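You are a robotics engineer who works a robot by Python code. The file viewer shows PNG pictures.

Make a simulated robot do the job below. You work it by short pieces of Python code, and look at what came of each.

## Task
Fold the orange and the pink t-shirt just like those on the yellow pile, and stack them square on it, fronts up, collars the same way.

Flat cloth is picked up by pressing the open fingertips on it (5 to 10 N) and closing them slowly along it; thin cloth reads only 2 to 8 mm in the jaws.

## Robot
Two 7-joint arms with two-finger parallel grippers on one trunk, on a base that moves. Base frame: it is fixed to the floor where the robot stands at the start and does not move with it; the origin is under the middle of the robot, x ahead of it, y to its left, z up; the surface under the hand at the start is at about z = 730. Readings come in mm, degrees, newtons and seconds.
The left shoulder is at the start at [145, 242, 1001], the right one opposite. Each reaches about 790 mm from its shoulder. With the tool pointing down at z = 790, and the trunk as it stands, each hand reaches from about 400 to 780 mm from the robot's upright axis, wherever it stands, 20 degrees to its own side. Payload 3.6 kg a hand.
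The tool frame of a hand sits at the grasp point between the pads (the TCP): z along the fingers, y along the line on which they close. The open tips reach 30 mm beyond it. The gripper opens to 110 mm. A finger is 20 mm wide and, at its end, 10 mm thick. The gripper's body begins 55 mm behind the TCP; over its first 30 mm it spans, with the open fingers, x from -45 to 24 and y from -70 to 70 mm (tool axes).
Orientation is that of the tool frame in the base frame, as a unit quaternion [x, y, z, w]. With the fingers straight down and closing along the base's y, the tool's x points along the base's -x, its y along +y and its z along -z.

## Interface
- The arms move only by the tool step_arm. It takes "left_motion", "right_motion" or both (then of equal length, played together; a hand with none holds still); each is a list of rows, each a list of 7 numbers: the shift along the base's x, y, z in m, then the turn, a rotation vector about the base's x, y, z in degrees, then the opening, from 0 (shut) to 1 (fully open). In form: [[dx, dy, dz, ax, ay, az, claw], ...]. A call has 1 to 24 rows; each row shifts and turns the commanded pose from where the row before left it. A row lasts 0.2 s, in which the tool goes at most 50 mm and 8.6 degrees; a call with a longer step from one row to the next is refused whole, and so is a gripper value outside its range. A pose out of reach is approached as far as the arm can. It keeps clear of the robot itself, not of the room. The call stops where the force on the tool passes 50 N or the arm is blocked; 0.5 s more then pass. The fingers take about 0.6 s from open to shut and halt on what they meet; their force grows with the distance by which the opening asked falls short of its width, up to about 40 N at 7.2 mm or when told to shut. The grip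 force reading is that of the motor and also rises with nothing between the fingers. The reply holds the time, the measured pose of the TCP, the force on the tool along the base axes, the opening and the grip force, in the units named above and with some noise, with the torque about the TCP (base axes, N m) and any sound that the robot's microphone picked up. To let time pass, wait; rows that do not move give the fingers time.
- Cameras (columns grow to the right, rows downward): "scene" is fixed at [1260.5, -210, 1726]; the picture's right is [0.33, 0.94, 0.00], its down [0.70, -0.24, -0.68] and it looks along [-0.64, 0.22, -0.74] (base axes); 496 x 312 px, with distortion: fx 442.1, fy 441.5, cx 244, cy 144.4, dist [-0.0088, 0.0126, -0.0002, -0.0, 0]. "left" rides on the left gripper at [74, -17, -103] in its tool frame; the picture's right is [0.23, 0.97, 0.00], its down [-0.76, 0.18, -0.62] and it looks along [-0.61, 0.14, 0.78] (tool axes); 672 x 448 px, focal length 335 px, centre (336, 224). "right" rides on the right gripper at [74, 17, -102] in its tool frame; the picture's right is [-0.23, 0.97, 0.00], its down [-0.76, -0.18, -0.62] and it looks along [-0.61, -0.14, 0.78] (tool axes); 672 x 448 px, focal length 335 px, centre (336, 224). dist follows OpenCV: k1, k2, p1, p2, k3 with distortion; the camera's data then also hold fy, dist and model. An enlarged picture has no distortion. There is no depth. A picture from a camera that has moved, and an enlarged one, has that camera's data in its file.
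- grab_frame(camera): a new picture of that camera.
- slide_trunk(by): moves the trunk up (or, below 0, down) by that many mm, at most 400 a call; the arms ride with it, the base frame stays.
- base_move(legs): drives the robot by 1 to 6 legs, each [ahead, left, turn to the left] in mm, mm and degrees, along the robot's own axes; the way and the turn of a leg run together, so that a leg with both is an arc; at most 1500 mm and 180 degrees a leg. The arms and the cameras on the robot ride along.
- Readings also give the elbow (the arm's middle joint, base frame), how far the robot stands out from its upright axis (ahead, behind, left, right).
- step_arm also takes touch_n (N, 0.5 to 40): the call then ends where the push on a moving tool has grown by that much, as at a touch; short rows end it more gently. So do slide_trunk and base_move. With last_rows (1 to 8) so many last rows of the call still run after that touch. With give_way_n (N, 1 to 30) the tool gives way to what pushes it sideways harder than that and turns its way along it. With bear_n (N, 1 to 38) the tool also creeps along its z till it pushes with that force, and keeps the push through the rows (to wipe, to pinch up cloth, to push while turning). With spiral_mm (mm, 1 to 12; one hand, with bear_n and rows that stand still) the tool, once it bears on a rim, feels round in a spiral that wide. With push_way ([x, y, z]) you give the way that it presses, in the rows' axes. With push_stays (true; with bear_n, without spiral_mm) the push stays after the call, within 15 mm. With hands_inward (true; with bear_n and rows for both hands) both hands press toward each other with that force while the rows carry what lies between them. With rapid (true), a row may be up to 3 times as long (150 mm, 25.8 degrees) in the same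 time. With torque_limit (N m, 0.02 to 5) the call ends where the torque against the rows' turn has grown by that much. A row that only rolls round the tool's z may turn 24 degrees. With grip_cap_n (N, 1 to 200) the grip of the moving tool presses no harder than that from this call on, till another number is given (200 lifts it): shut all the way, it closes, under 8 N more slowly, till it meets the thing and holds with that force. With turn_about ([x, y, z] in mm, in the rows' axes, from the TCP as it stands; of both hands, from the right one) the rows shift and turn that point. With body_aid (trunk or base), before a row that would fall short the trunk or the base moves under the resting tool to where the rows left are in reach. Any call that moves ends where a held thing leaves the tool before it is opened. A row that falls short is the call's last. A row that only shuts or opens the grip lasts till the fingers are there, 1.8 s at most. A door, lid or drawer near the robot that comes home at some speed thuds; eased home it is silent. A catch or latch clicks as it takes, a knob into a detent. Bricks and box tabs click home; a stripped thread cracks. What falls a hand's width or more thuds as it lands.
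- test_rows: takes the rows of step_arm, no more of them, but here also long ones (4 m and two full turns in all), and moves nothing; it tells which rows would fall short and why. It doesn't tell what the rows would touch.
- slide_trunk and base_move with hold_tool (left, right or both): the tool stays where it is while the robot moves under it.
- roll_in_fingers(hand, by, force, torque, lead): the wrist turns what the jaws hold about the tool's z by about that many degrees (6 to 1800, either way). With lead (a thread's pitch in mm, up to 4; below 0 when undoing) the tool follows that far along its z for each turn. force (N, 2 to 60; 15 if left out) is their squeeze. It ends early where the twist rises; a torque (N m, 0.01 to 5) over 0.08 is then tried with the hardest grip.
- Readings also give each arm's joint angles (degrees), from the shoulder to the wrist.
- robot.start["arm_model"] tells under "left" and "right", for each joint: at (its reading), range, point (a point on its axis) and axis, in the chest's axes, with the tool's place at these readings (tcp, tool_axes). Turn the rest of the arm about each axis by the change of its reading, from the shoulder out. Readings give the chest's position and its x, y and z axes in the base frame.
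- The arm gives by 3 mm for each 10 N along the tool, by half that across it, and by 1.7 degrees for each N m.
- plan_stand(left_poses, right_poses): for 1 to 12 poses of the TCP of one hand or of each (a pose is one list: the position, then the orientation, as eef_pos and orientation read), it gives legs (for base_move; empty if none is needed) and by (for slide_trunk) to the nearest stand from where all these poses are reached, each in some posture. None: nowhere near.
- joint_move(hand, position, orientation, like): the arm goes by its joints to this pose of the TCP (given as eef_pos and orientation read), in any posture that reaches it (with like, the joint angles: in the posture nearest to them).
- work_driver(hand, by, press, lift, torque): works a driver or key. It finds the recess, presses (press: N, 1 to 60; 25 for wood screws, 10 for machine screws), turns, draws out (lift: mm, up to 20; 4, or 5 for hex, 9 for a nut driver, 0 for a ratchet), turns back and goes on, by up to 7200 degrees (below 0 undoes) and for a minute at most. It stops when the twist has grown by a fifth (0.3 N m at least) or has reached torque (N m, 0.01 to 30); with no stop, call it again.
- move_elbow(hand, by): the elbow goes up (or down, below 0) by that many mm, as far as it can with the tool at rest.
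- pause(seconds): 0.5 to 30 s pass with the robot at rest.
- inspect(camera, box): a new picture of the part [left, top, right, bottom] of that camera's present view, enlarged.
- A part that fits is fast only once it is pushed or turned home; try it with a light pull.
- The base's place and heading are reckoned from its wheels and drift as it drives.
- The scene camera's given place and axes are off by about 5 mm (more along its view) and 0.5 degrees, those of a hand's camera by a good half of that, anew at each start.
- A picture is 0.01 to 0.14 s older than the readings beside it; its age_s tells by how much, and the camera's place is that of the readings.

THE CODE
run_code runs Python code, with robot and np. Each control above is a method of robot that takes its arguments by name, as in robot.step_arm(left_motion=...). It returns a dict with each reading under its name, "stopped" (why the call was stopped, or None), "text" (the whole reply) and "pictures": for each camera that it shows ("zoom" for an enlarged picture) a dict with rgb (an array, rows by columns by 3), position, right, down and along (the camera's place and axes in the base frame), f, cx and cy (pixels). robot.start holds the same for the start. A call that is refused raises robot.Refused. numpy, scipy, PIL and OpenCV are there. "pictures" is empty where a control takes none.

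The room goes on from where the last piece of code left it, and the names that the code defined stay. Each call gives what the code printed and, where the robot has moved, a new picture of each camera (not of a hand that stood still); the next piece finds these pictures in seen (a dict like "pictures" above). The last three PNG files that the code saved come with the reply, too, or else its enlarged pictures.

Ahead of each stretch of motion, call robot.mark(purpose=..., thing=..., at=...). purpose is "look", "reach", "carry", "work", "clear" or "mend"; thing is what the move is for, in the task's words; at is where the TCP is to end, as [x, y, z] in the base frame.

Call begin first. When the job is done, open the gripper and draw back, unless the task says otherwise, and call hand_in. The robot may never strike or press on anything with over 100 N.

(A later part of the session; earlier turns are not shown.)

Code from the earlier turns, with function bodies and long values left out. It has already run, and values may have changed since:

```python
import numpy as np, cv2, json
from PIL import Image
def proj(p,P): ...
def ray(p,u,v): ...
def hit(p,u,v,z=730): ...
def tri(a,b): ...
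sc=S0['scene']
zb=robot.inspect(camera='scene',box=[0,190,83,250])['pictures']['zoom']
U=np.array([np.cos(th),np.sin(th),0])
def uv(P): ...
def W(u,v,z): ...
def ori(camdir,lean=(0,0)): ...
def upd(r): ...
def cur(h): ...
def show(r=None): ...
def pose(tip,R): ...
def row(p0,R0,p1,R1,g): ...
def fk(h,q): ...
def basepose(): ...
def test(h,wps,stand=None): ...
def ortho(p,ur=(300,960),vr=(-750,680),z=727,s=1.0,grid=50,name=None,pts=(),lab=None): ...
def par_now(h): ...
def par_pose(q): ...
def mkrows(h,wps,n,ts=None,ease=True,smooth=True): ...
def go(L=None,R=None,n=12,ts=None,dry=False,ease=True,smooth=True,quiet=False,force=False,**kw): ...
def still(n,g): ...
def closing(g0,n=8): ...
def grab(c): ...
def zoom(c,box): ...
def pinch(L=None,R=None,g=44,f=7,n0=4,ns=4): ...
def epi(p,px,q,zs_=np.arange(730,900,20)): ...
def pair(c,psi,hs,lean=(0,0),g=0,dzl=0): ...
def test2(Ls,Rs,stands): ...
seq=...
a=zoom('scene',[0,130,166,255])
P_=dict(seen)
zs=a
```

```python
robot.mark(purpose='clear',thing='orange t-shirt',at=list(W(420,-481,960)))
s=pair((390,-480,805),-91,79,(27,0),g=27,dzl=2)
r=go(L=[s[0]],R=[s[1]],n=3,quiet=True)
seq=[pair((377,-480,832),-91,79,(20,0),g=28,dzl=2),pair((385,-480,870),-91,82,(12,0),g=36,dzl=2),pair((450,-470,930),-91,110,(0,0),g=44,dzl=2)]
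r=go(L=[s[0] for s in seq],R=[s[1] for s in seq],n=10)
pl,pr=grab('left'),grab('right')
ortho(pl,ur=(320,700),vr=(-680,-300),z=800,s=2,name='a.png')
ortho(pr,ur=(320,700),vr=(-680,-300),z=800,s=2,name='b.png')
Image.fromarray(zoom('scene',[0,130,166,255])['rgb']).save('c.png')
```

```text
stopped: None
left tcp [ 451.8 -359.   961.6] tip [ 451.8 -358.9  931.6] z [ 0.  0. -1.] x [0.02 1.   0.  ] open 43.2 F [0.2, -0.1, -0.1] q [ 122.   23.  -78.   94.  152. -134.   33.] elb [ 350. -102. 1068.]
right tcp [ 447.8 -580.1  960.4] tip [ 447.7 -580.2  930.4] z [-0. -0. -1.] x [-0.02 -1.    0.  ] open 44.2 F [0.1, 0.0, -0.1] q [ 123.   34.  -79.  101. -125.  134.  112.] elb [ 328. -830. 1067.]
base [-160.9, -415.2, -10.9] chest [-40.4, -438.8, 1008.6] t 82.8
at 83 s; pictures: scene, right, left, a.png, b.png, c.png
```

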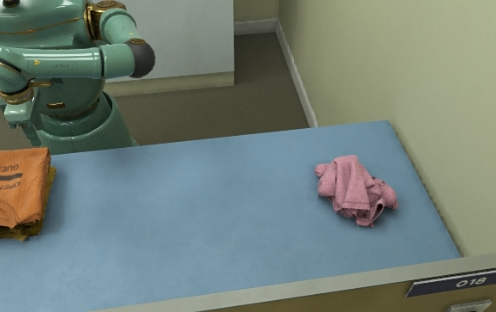

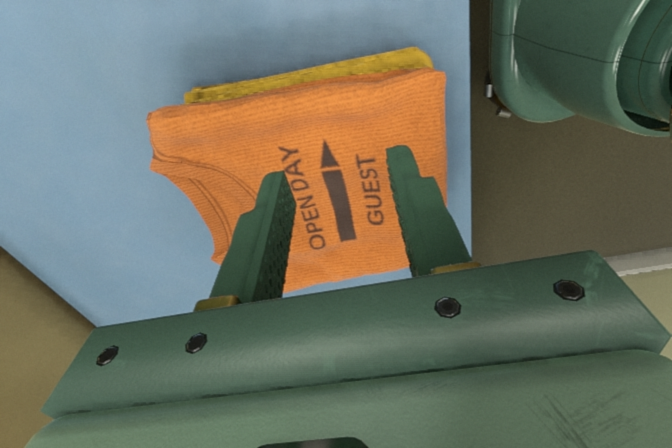

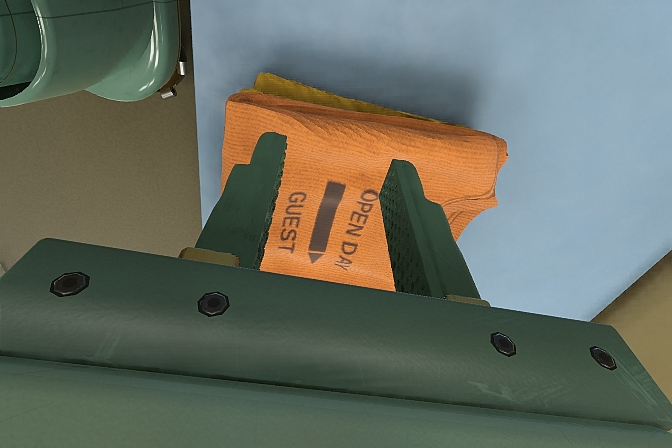

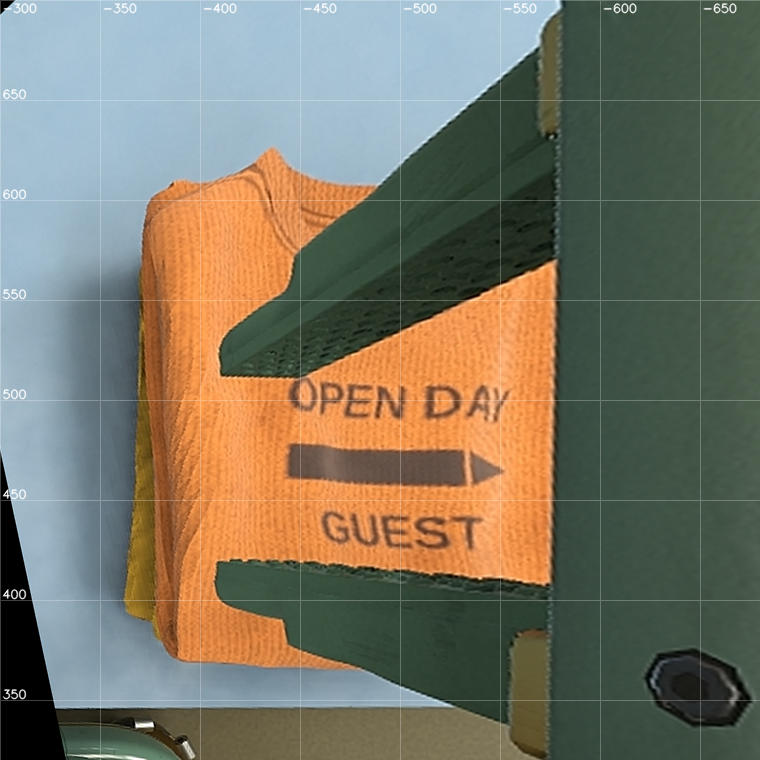

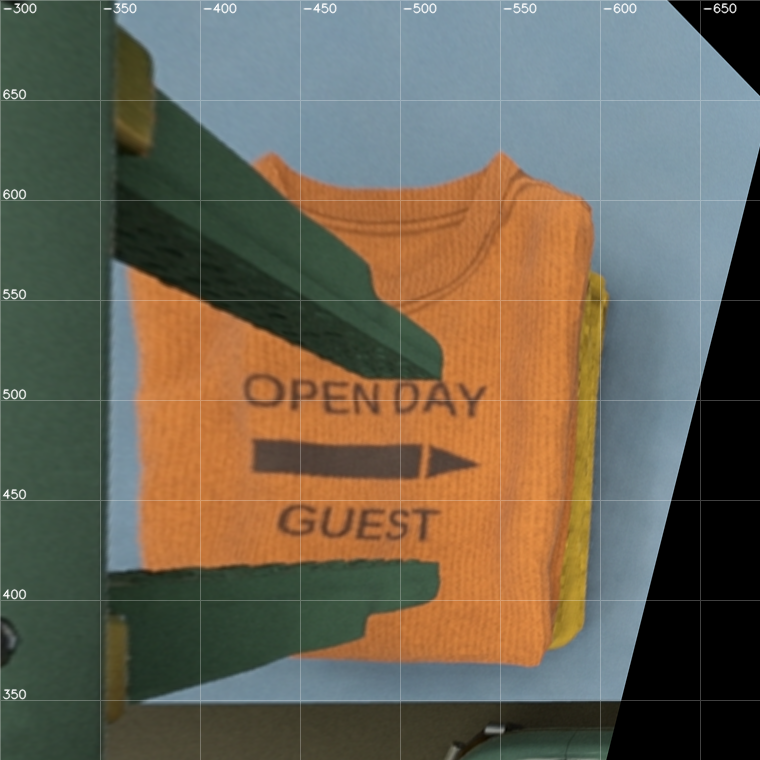

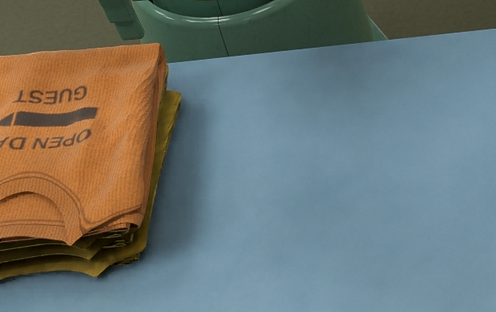

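```python
zl=zoom('left',[210,50,520,257]);zr=zoom('right',[135,25,455,238]);zs=zoom('scene',[0,188,83,250])
```

```text
at 83 s; pictures: 138_zoom.png, 139_zoom.png, 140_zoom.png
```

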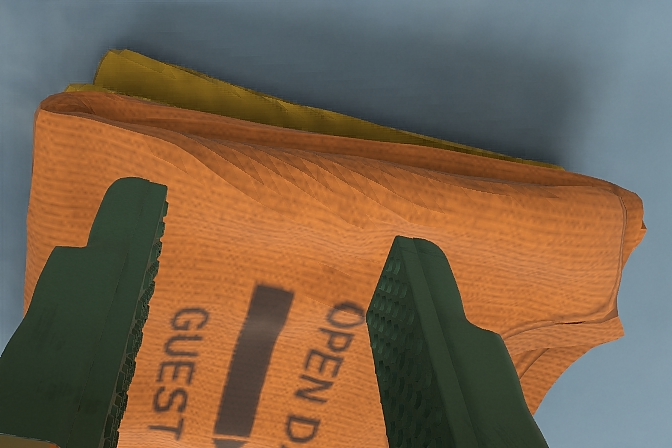

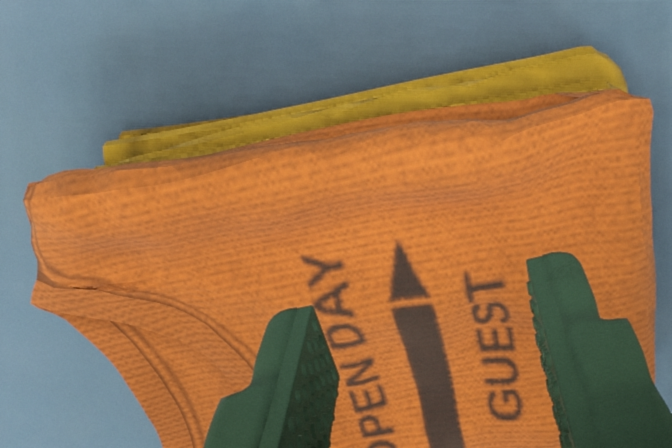

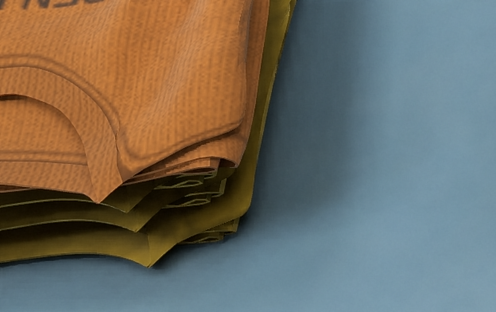

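```python
def T(a,b): X,e=tri(a,b); return uv(X).round(),round(e[0],1)
print('sh L',T((zs,243,128),(zl,622,193)),'hem L',T((zs,237,163),(zl,644,205)),'tip L',T((zs,99,203),(zl,624,337)))
print('tipL hands',T((pl,498,205),(pr,214,262)),'pencil',T((zl,275,287),(pr,348,240)))
for z in (790,800,810): print(z,[uv(hit(zr,*px,z)).round()[:2] for px in[(50,175),(200,160),(350,120),(560,95),(650,98)]],[uv(hit(zl,*px,z)).round()[:2] for px in[(620,186),(450,152),(250,122),(60,93)]])
zk=zoom('scene',[305,145,410,235])
```

```text
sh L (array([ 593., -378.,  801.]), np.float64(3.2)) hem L (array([ 608., -382.,  794.]), np.float64(2.0)) tip L (array([ 628., -440.,  801.]), np.float64(2.9))
tipL hands (array([ 622., -433.,  804.]), np.float64(2.0)) pencil (array([ 470., -437.,  812.]), np.float64(1.1))
790 [array([ 592., -594.]), array([ 533., -585.]), array([ 473., -585.]), array([ 397., -575.]), array([ 365., -566.])] [array([ 596., -375.]), array([ 525., -376.]), array([ 447., -381.]), array([ 376., -385.])]
800 [array([ 586., -596.]), array([ 530., -588.]), array([ 472., -588.]), array([ 398., -578.]), array([ 367., -569.])] [array([ 591., -372.]), array([ 522., -373.]), array([ 447., -378.]), array([ 379., -382.])]
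810 [array([ 580., -598.]), array([ 526., -590.]), array([ 470., -590.]), array([ 399., -581.]), array([ 370., -572.])] [array([ 585., -369.]), array([ 519., -370.]), array([ 446., -374.]), array([ 381., -378.])]
at 83 s; pictures: 141_zoom.png
```

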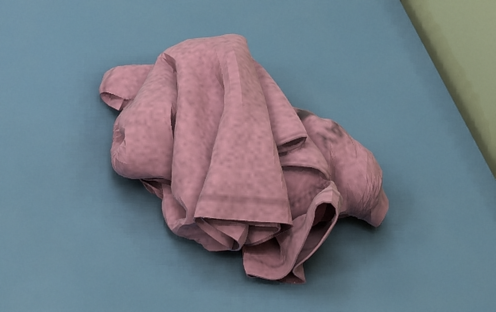

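```python
ORANGE_PICS=(pl,pr,zl,zr,zs)
robot.mark(purpose='reach',thing='pink t-shirt',at=list(W(560,400,960)))
r=upd(robot.base_move(legs=[[80,492,0]]));show(r)
r=go(L=[(545,410,935,135,0,0,44)],n=10)
pl=grab('left');zk=zoom('scene',[305,145,410,235])
```

```text
stopped: None
left tcp [526.3 126.1 961.5] tip [526.3 126.2 931.5] z [-0.  0. -1.] x [0.01 1.   0.  ] open 43.2 F [0.4, 0.1, 0.0] q [ 122.   23.  -78.   95.  152. -134.   33.] elb [ 422.  382. 1068.]
right tcp [523.9 -94.6 960.4] tip [523.8 -94.5 930.4] z [-0.  0. -1.] x [-0.01 -1.   -0.  ] open 44.2 F [0.1, 0.0, -0.2] q [ 123.   34.  -79.  101. -125.  134.  112.] elb [ 405. -346. 1067.]
base [-5.0, 44.9, -10.1] chest [122.6, 21.3, 1008.6] t 86.0
stopped: None
left tcp [545.2 410.8 965.1] tip [545.3 410.8 935.1] z [ 0. -0. -1.] x [-0.71  0.71 -0.  ] open 43.2 F [0.2, 0.2, 0.4] q [ 129.   60.  -87.   92.  153. -138.   42.] elb [ 304.  541. 1060.]
right tcp [523.7 -94.9 960.3] tip [523.6 -94.9 930.3] z [-0. -0. -1.] x [-0.01 -1.    0.  ] open 44.2 F [0.3, 0.0, 0.0] q [ 123.   34.  -79.  101. -125.  134.  112.] elb [ 405. -346. 1067.]
base [-5.0, 45.0, -10.1] chest [122.7, 21.0, 1008.1] t 88.4
at 88 s; pictures: scene, right, left, 146_zoom.png
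```

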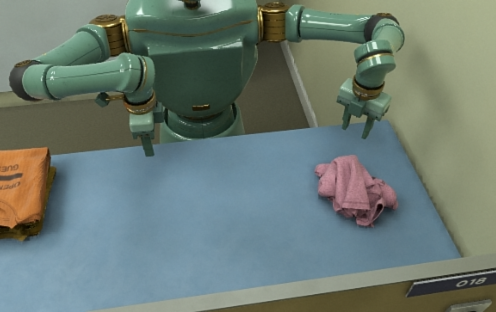

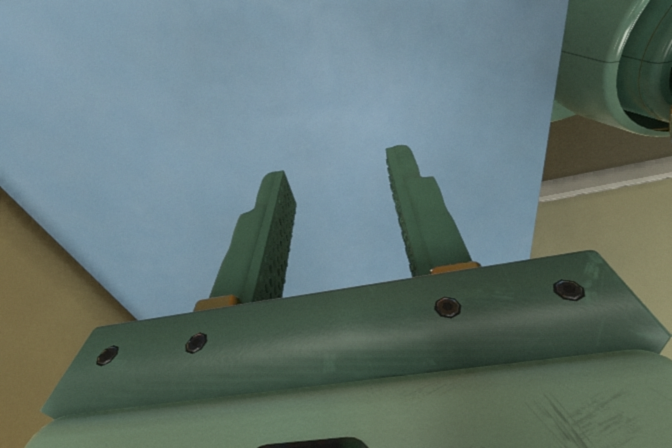

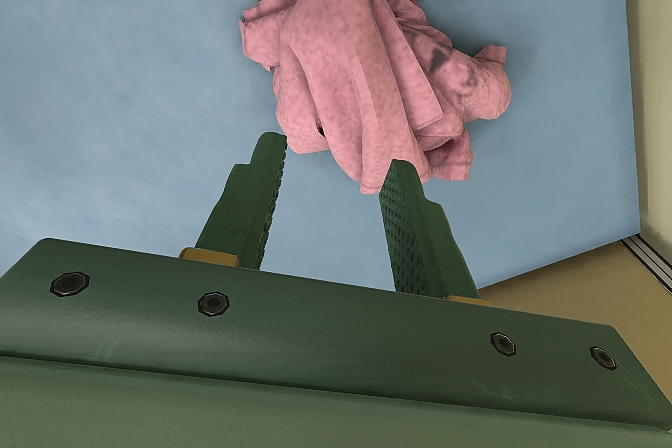

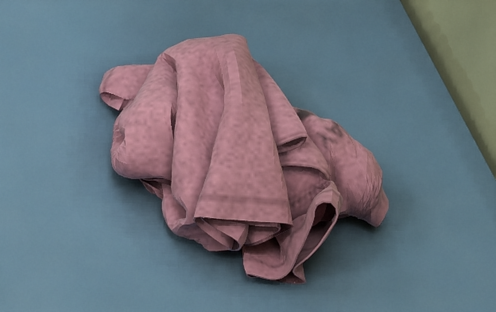

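```python
zl=zoom('left',[230,0,530,200])
zk2=zoom('scene',[325,170,408,228])
def up(p,name,k=2): Image.fromarray(cv2.resize(p['rgb'],None,fx=k,fy=k,interpolation=cv2.INTER_CUBIC)).save(name)
up(zl,'a.png');up(zk2,'b.png');up(zoom('left',[330,70,480,200]),'c.png')
```

```text
at 88 s; pictures: a.png, b.png, c.png
```

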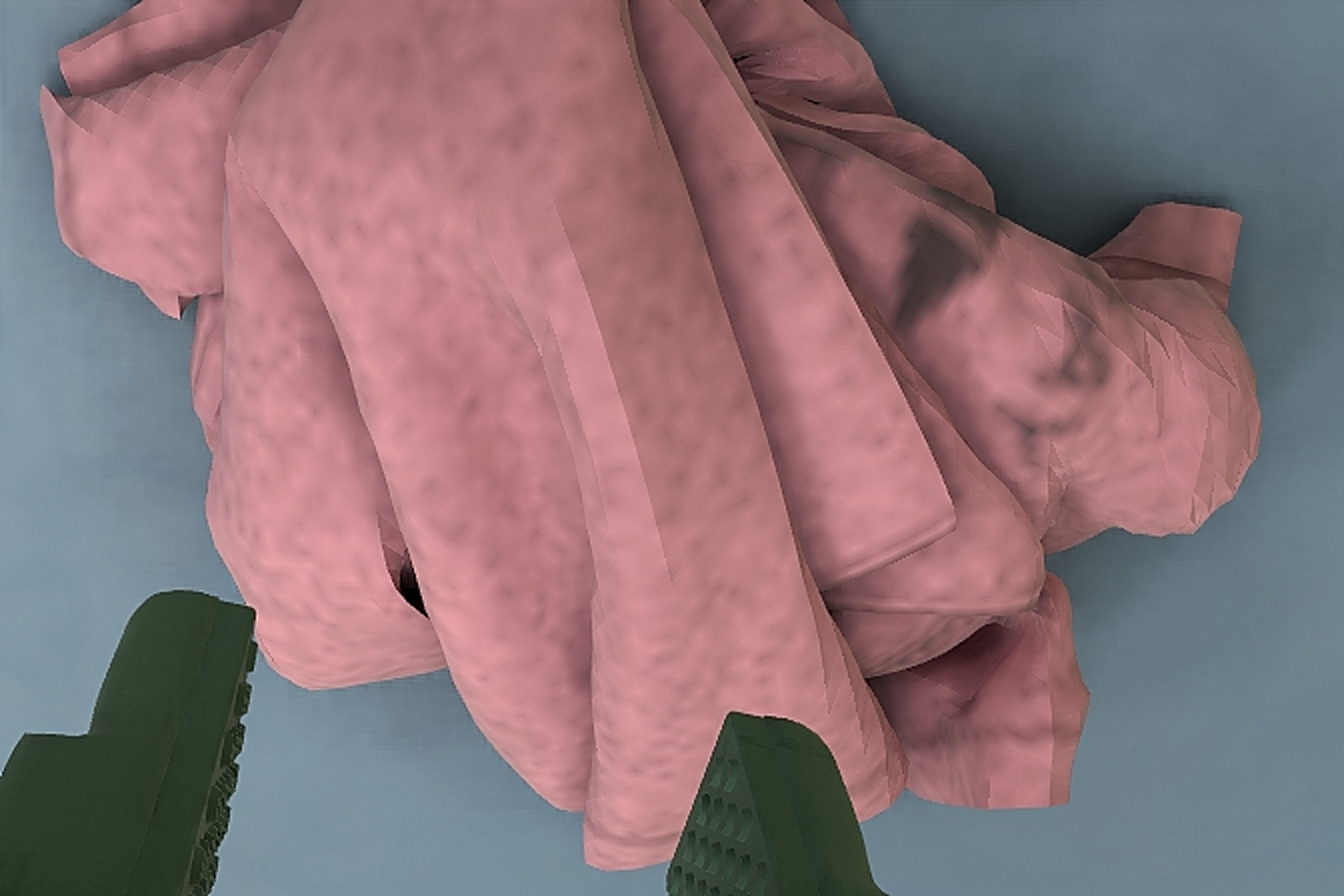

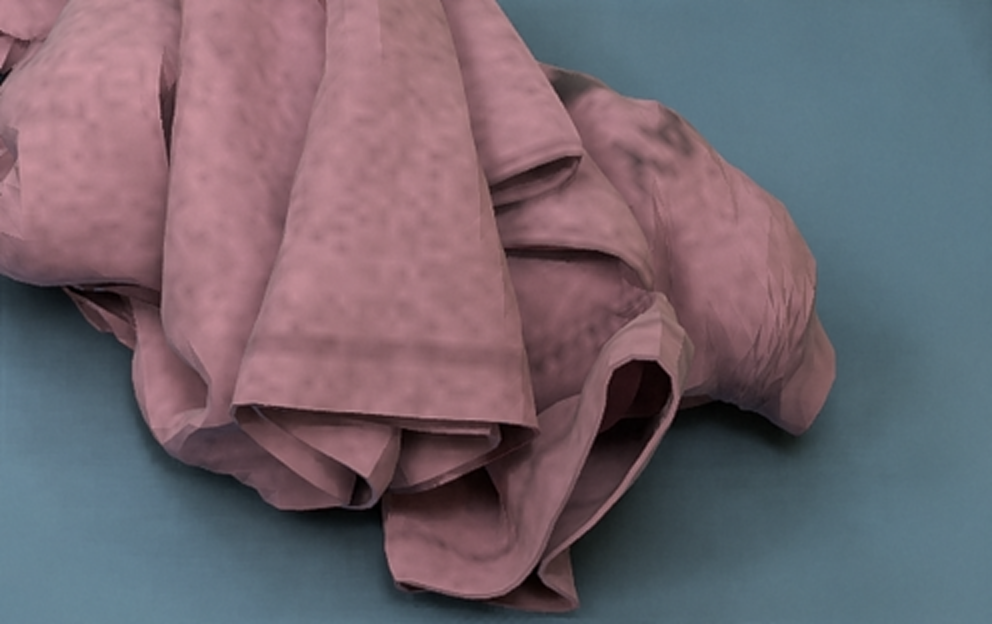

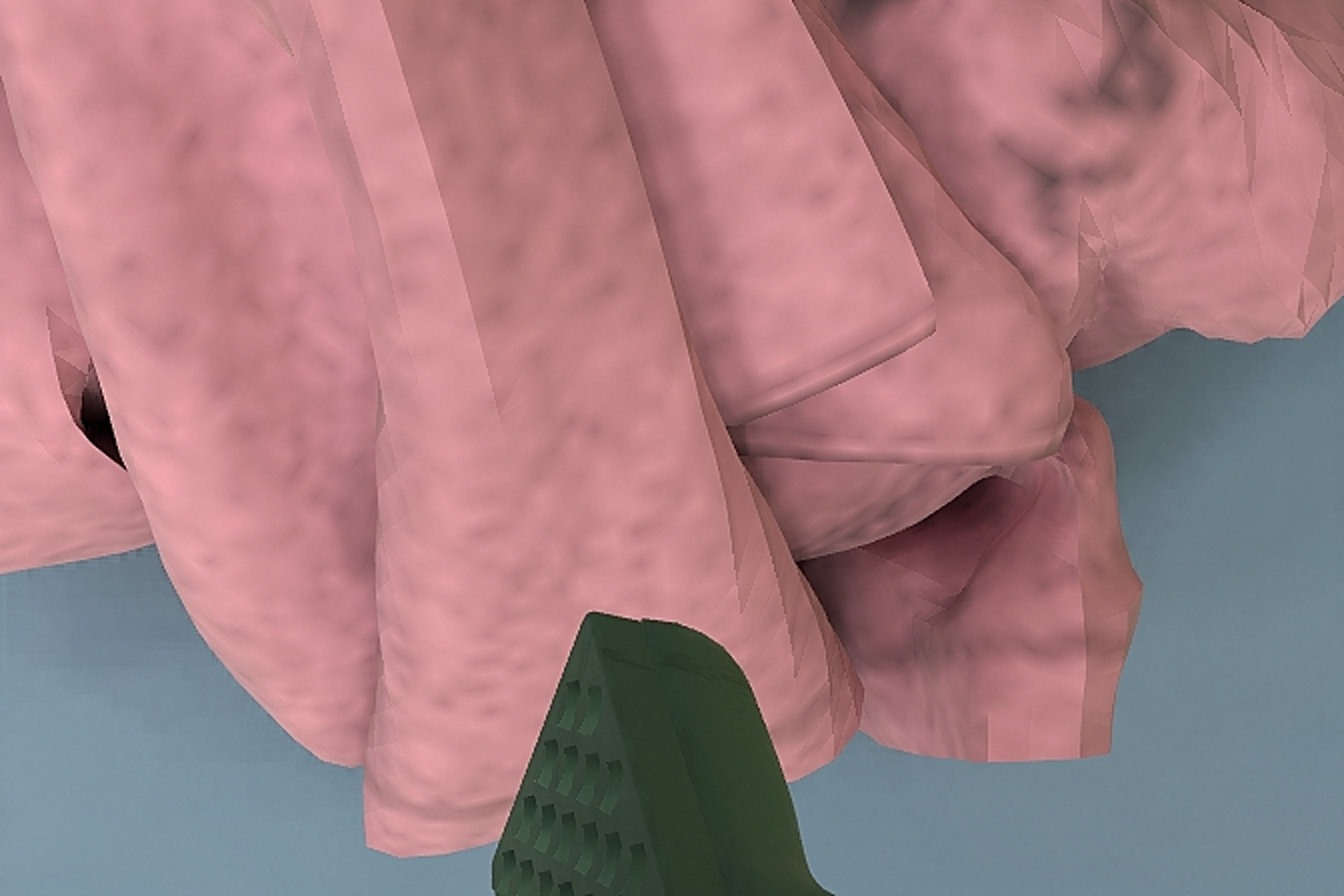

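```python
print('hem L corner',T((zk2,235/2,405/2),(zl,586/2,862/2)))
print('small pleat',T((zk2,581/2,155/2),(zl,955/2,525/2)))
print('sleeve a',T((zk2,577/2,607/2),(zl,1070/2,803/2)))
print('sleeve top',T((zk2,660/2,295/2),(zl,1050/2,575/2)))
print('collar',T((zk2,800/2,435/2),(zl,1240/2,212/2)),T((zk2,833/2,350/2),(zl,1240/2,212/2)))
for px in [(395,585),(500,598),(577,607),(385,492),(450,530),(538,430),(620,360),(310,505)]:
    print(px,[uv(hit(zk2,px[0]/2,px[1]/2,z)).round()[:2].tolist() for z in (730,745,760,780)])
ortho(zk2,ur=(560,780),vr=(330,600),z=735,s=4,name='a.png',grid=20)
```

```text
hem L corner (array([664., 373., 768.]), np.float64(5.3))
small pleat (array([620., 474., 789.]), np.float64(3.4))
sleeve a (array([720., 463., 742.]), np.float64(11.1))
sleeve top (array([651., 488., 768.]), np.float64(3.1))
collar (array([638., 561., 674.]), np.float64(2.6)) (array([630., 559., 700.]), np.float64(3.6))
(395, 585) [[700.0, 415.0], [708.0, 409.0], [717.0, 403.0], [729.0, 395.0]]
(500, 598) [[707.0, 439.0], [715.0, 433.0], [724.0, 427.0], [736.0, 418.0]]
(577, 607) [[712.0, 457.0], [721.0, 450.0], [729.0, 444.0], [741.0, 435.0]]
(385, 492) [[673.0, 421.0], [682.0, 415.0], [691.0, 409.0], [704.0, 401.0]]
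(450, 530) [[686.0, 433.0], [695.0, 427.0], [704.0, 421.0], [716.0, 413.0]]
(538, 430) [[661.0, 465.0], [670.0, 458.0], [680.0, 452.0], [692.0, 443.0]]
(620, 360) [[644.0, 493.0], [653.0, 486.0], [663.0, 479.0], [676.0, 469.0]]
(310, 505) [[674.0, 401.0], [683.0, 396.0], [692.0, 390.0], [704.0, 383.0]]
at 88 s; pictures: a.png
```

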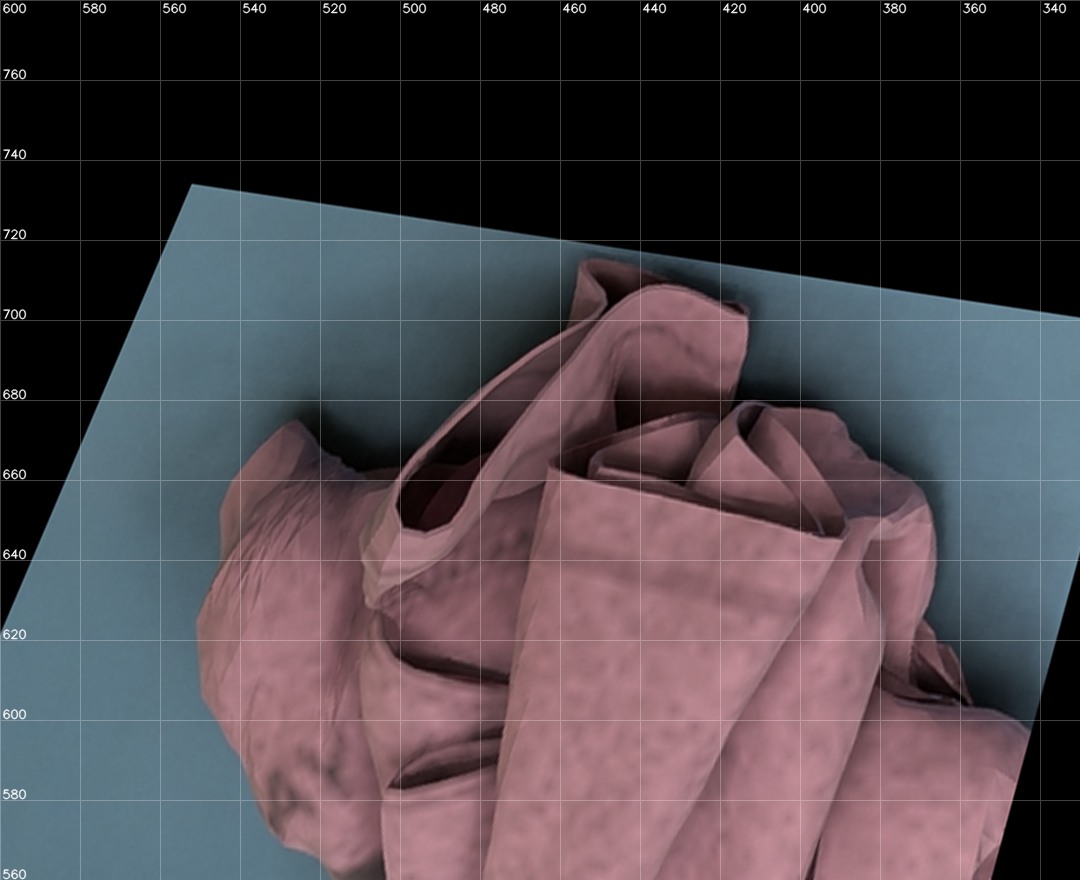

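```python
go(L=[(695,440,815,0,5,0,60),(695,440,731,0,5,0,60)],n=24,dry=True)
robot.mark(purpose='reach',thing='pink t-shirt',at=list(W(695,440,850)))
r=go(L=[(695,440,825,0,5,0,60)],n=19)
pl=grab('left');zl=zoom('left',[200,60,500,260]);up(zl,'a.png')
ortho(pl,ur=(560,780),vr=(330,600),z=735,s=4,name='b.png',grid=20)
```

```text
[(np.float64(37.1), np.float64(11.8))] every row is in reach
stopped: None
left tcp [691.7 439.1 854.5] tip [694.3 439.1 824.6] z [ 0.09  0.   -1.  ] x [1.   0.   0.09] open 58.1 F [0.4, 0.1, -0.1] q [  95.   33.  -40.   52.  103. -136. -124.] elb [399. 441. 953.]
right tcp [523.8 -94.8 960.4] tip [523.7 -94.8 930.4] z [-0. -0. -1.] x [-0.01 -1.    0.  ] open 44.2 F [0.1, 0.1, 0.0] q [ 123.   34.  -79.  101. -125.  134.  112.] elb [ 405. -346. 1067.]
base [-5.0, 45.0, -10.1] chest [122.4, 21.1, 1008.9] t 92.7
at 93 s; pictures: scene, left, a.png, b.png
```

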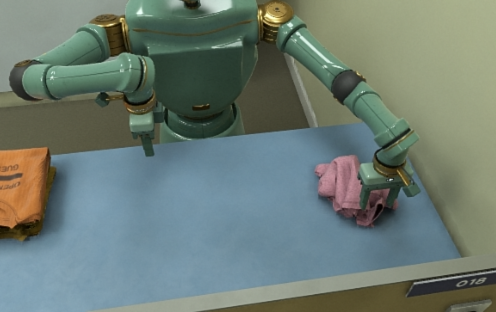

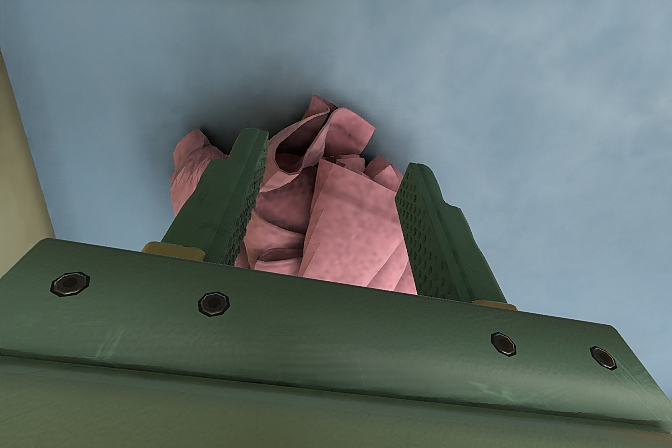

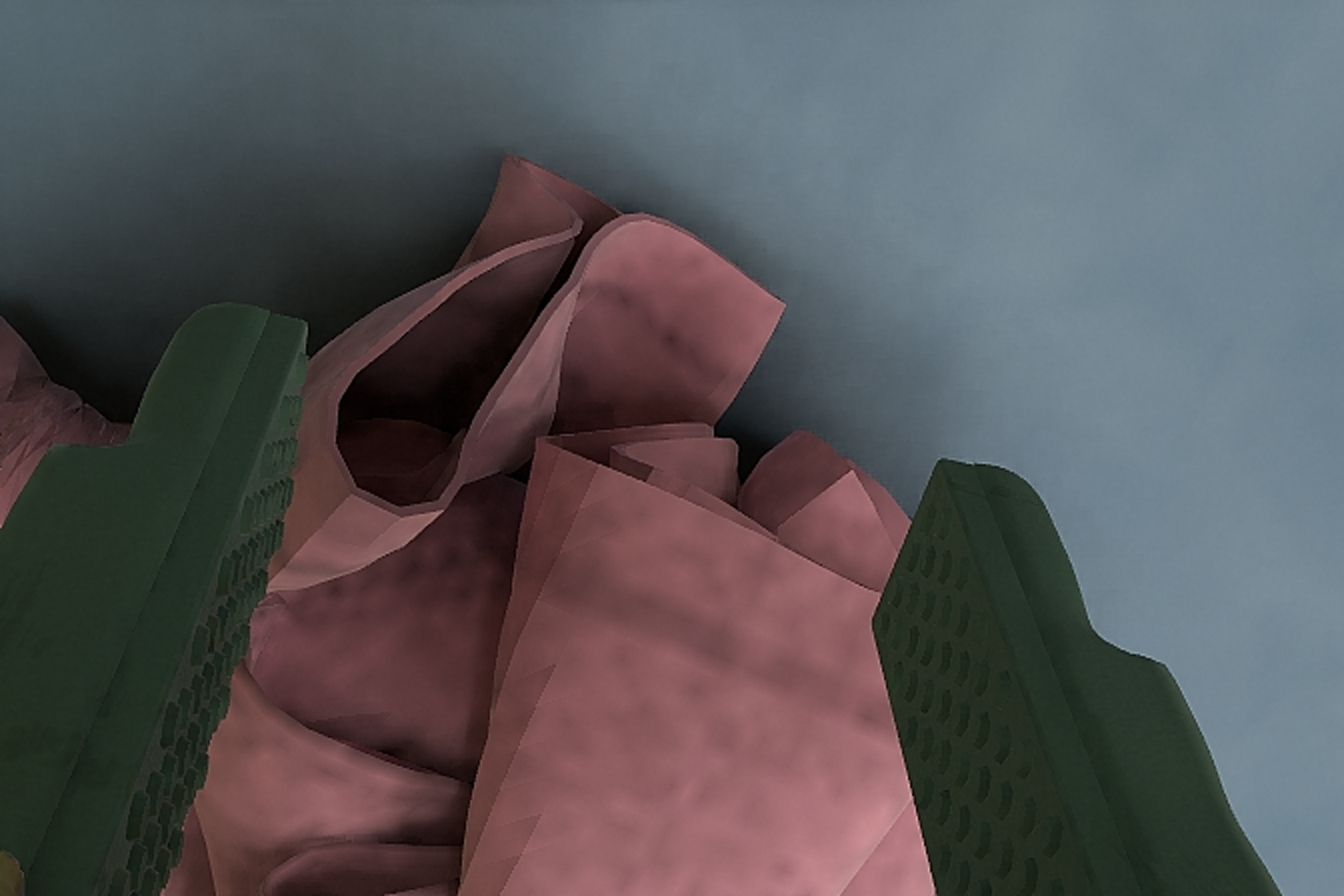

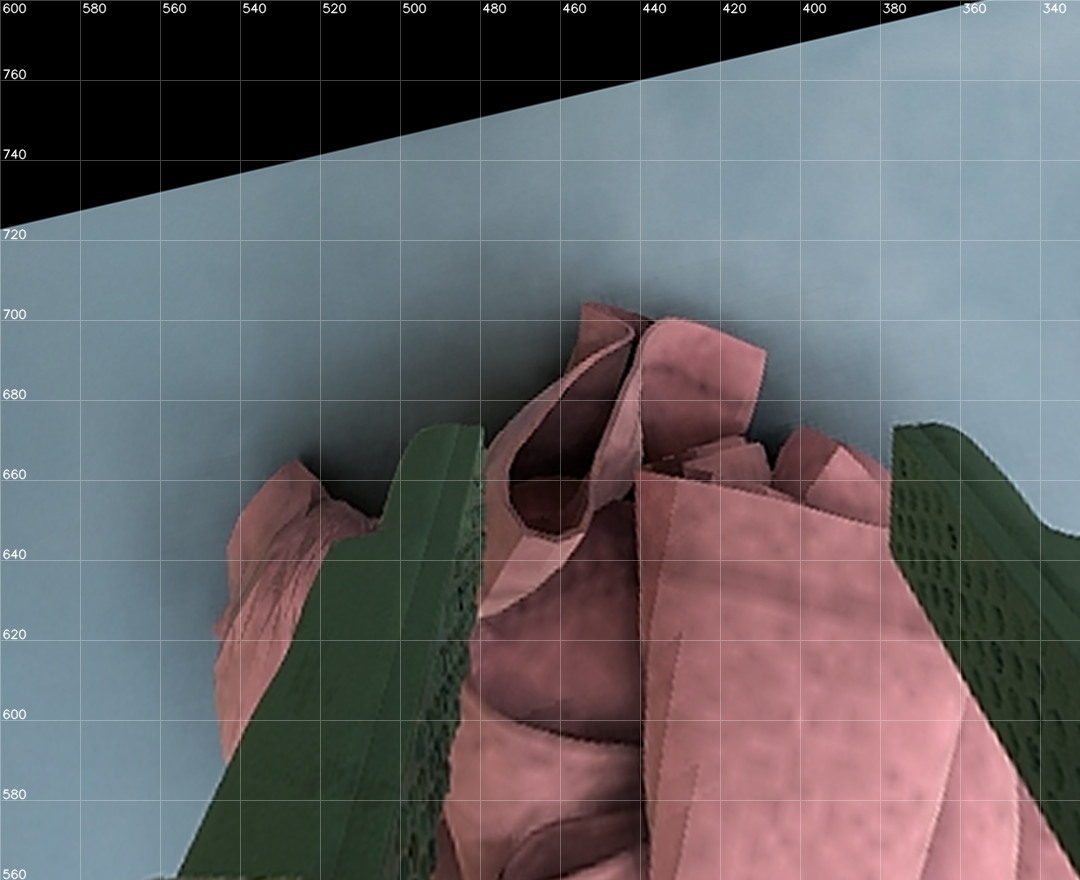

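```python
print('outer corner',T((zk2,395/2,585/2),(zl,785/2,303/2)),'tipA',T((zk2,577/2,607/2),(zl,508/2,155/2)),'bend',T((zk2,543/2,565/2),(zl,578/2,228/2)))
print('hem corner',T((zk2,538/2,430/2),(zl,538/2,437/2)),'inner',T((zk2,497/2,428/2),(zl,612/2,447/2)),T((zk2,388/2,492/2),(zl,712/2,425/2)),'open top',T((zk2,635/2,360/2),(zl,405/2,512/2)))
for z in (745,760,775): print(z,uv(hit(zl,538/2,437/2,z)).round(),uv(hit(zl,712/2,425/2,z)).round(),uv(hit(zl,735/2,440/2,z)).round())
for ln in (0,-5,-8): go(L=[(693,438,731,8,ln,0,60)],n=8,dry=True)
```

```text
outer corner (array([697., 411., 736.]), np.float64(5.2)) tipA (array([706., 456., 725.]), np.float64(4.4)) bend (array([703., 445., 743.]), np.float64(4.8))
hem corner (array([683., 445., 773.]), np.float64(4.6)) inner (array([683., 435., 775.]), np.float64(3.5)) (array([677., 417., 741.]), np.float64(3.4)) open top (array([686., 460., 806.]), np.float64(6.1))
745 [667. 441. 745.] [675. 416. 745.] [673. 412. 745.]
760 [673. 442. 760.] [680. 419. 760.] [679. 415. 760.]
775 [679. 443. 775.] [686. 421. 775.] [684. 418. 775.]
[(np.float64(14.6), np.float64(1.5))] every row is in reach
[(np.float64(14.7), np.float64(2.0))] every row is in reach
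[(np.float64(14.7), np.float64(2.4))] left hand would fall short: row 7 (row 7: the arm is stretched; short by 10.0 mm and 2.0 degrees; the last pose is in reach with the trunk moved by -50.0 mm; with body_aid the robot looks for a place from which the rows are in reach)
at 93 s; pictures: scene
```

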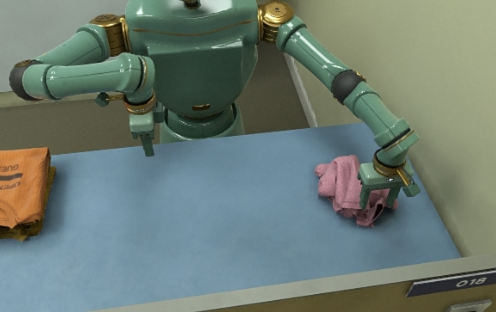

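```python
robot.mark(purpose='reach',thing='pink t-shirt',at=list(W(691,439,760)))
pinch(L=[(693,439,780,-8,-2,0,56),(690,439,736,-10,-3,0,56)],g=56,f=6,n0=7,ns=4)
up(zoom('left',[220,60,460,220]),'a.png')
```

```text
stopped: None
left tcp [691.4 440.3 761.8] tip [689.9 440.4 731.8] z [-0.05  0.   -1.  ] x [ 0.98 -0.17 -0.05] open 3.7 F [2.2, 2.3, 6.2] q [  93.   26.  -42.   34.   91. -124. -149.] elb [412. 408. 936.]
right tcp [523.6 -95.1 960.4] tip [523.5 -95.1 930.4] z [-0.  0. -1.] x [-0.01 -1.   -0.  ] open 44.2 F [0.1, -0.1, 0.0] q [ 123.   34.  -79.  101. -125.  134.  112.] elb [ 405. -346. 1067.]
base [-5.0, 45.0, -10.1] chest [122.1, 20.8, 1009.2] t 98.0
at 98 s; pictures: scene, left, a.png
```

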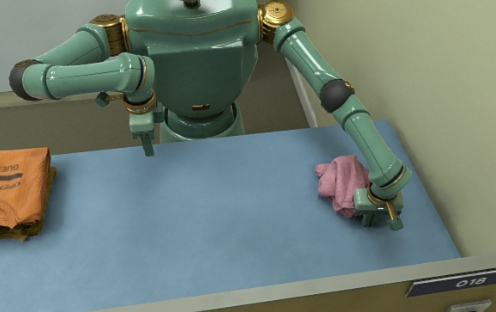

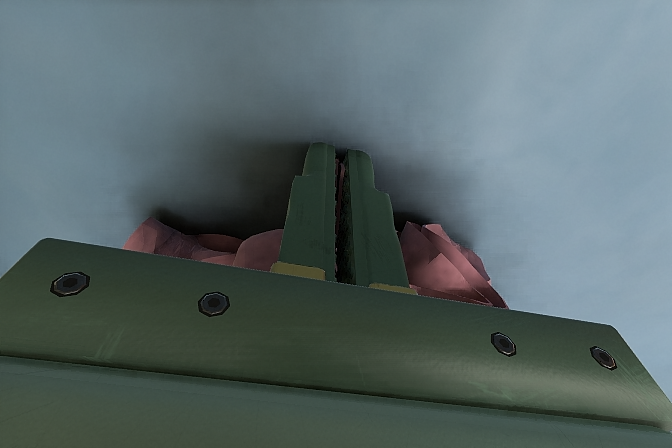

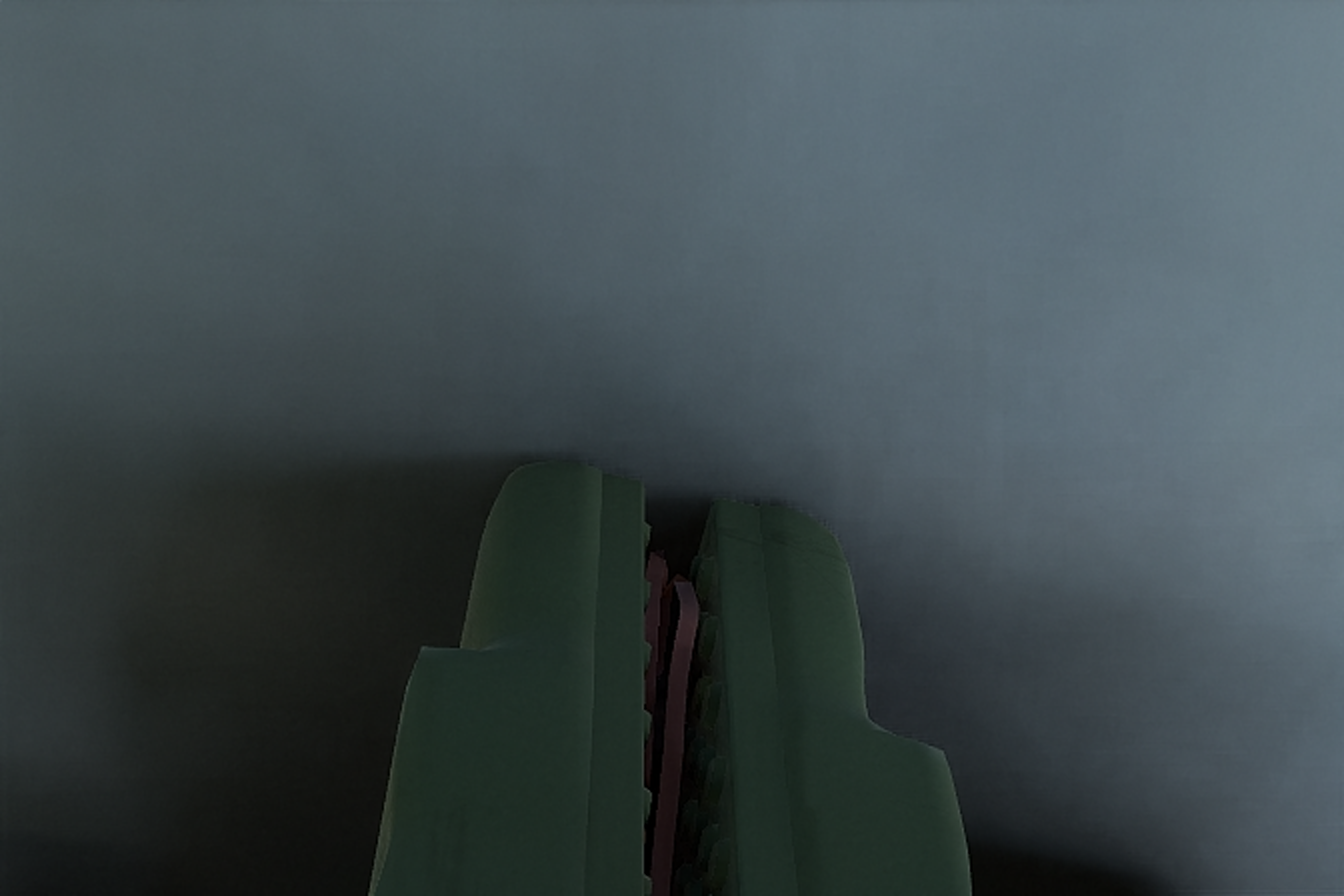

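```python
Lw=[(680,420,830,-8,5,0,0),(620,320,1080,-5,35,0,0),(580,220,1340,0,70,0,0)]
go(L=Lw,n=24,dry=True)
robot.mark(purpose='work',thing='pink t-shirt',at=list(W(552,220,1350)))
r=go(L=Lw,n=24)
```

```text
[(np.float64(29.6), np.float64(3.9))] every row is in reach
stopped: None
left tcp [ 552.4  219.  1347.7] tip [ 580.6  218.8 1337.4] z [ 0.94 -0.01 -0.34] x [ 0.34 -0.01  0.94] open 3.7 F [3.5, 0.6, -0.3] q [ 144.   24.  -48.   86.  106. -138.  -85.] elb [ 365.  393. 1182.]
right tcp [523.8 -95.  960.4] tip [523.8 -95.  930.4] z [-0.  0. -1.] x [-0.01 -1.   -0.  ] open 44.2 F [0.1, 0.0, -0.1] q [ 123.   34.  -79.  101. -125.  134.  112.] elb [ 405. -346. 1068.]
base [-5.0, 45.0, -10.1] chest [121.8, 21.0, 1009.9] t 103.3
at 103 s; pictures: scene, left
```

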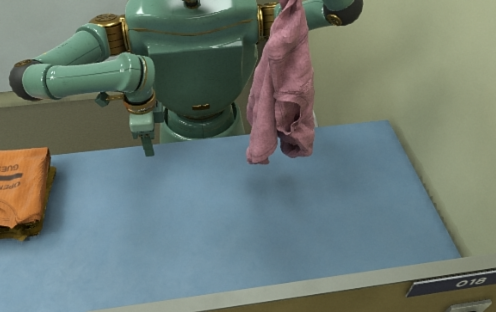

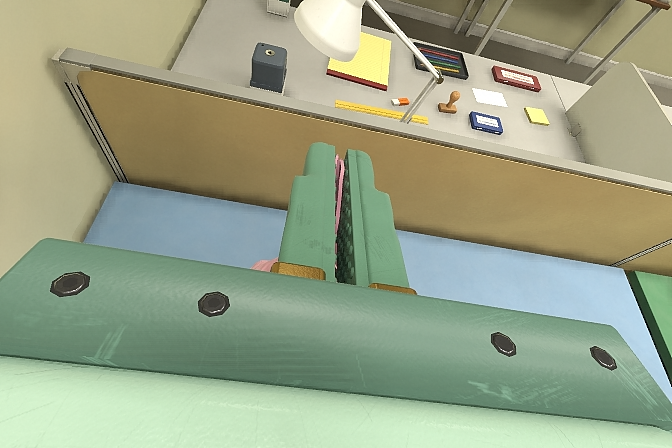

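```python
za=zoom('scene',[225,0,340,85]);zb2=zoom('scene',[225,85,340,170]);up(za,'a.png');up(zb2,'b.png');up(zoom('scene',[200,0,370,170]),'c.png')
def hitu(p,px,py,u):
    d=ray(p,px,py);o=np.asarray(p['position']);return uv(o+d*(u-o@U)/(d@U))
for px in [(258,164),(300,156),(250,100),(312,100),(290,0)]: print(px,hitu(sc,*px,570).round())
```

```text
(258, 164) [570. 170. 868.]
(300, 156) [570. 278. 881.]
(250, 100) [ 570.  147. 1087.]
(312, 100) [ 570.  287. 1069.]
(290, 0) [ 570.  218. 1318.]
at 106 s; pictures: a.png, b.png, c.png
```

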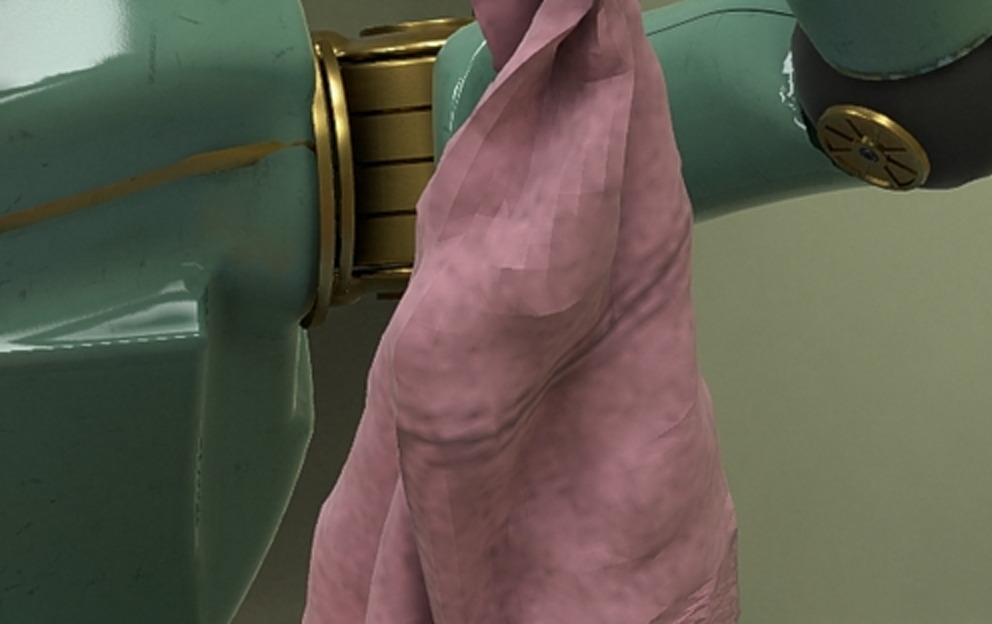

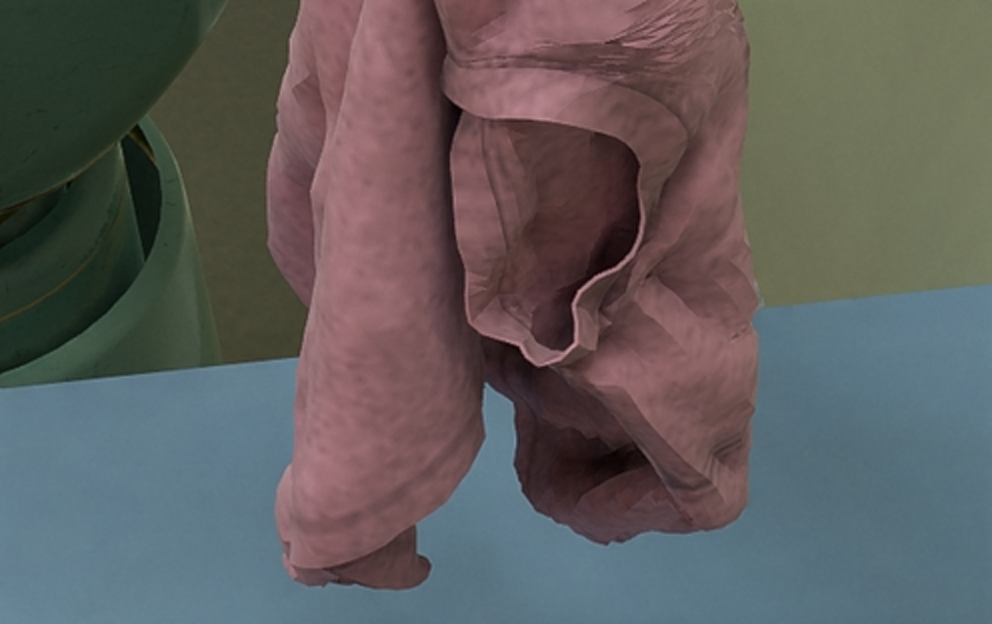

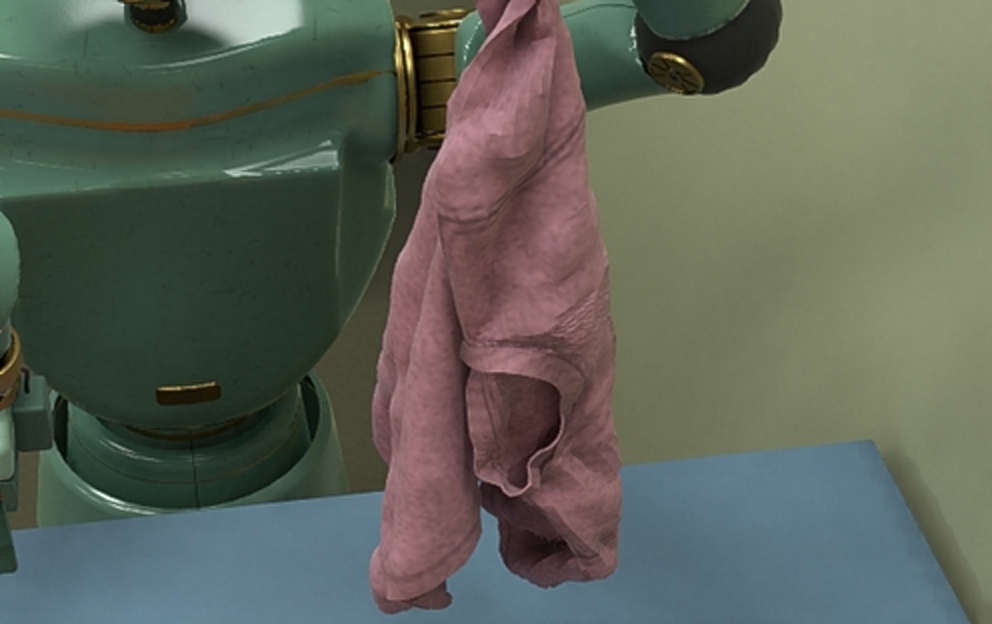

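```python
Rw=[(470,-90,990,-90,0,60,60)]
go(R=Rw,n=10,dry=True)
robot.mark(purpose='reach',thing='pink t-shirt hem',at=list(W(470,-116,1005)))
r=go(R=Rw,n=10)
pr=grab('right');Image.fromarray(pr['rgb'][::-1,::-1]).resize((1344,896),Image.BICUBIC).save('a.png')
```

```text
[(np.float64(9.5), np.float64(7.1))] every row is in reach
stopped: None
left tcp [ 552.4  218.9 1348. ] tip [ 580.5  218.7 1337.7] z [ 0.94 -0.01 -0.34] x [ 0.34 -0.01  0.94] open 3.7 F [3.6, 0.5, -0.5] q [ 144.   24.  -48.   86.  106. -138.  -85.] elb [ 365.  393. 1182.]
right tcp [ 470.  -116.3 1005.5] tip [470.  -90.3 990.4] z [ 0.    0.86 -0.5 ] x [-0.   -0.5  -0.86] open 58.1 F [0.4, 0.1, -0.4] q [ 76.  54. -26. 119. -88.  93. 125.] elb [ 315. -441.  917.]
base [-5.0, 45.0, -10.1] chest [121.8, 20.8, 1009.8] t 108.7
at 109 s; pictures: scene, right, a.png
```

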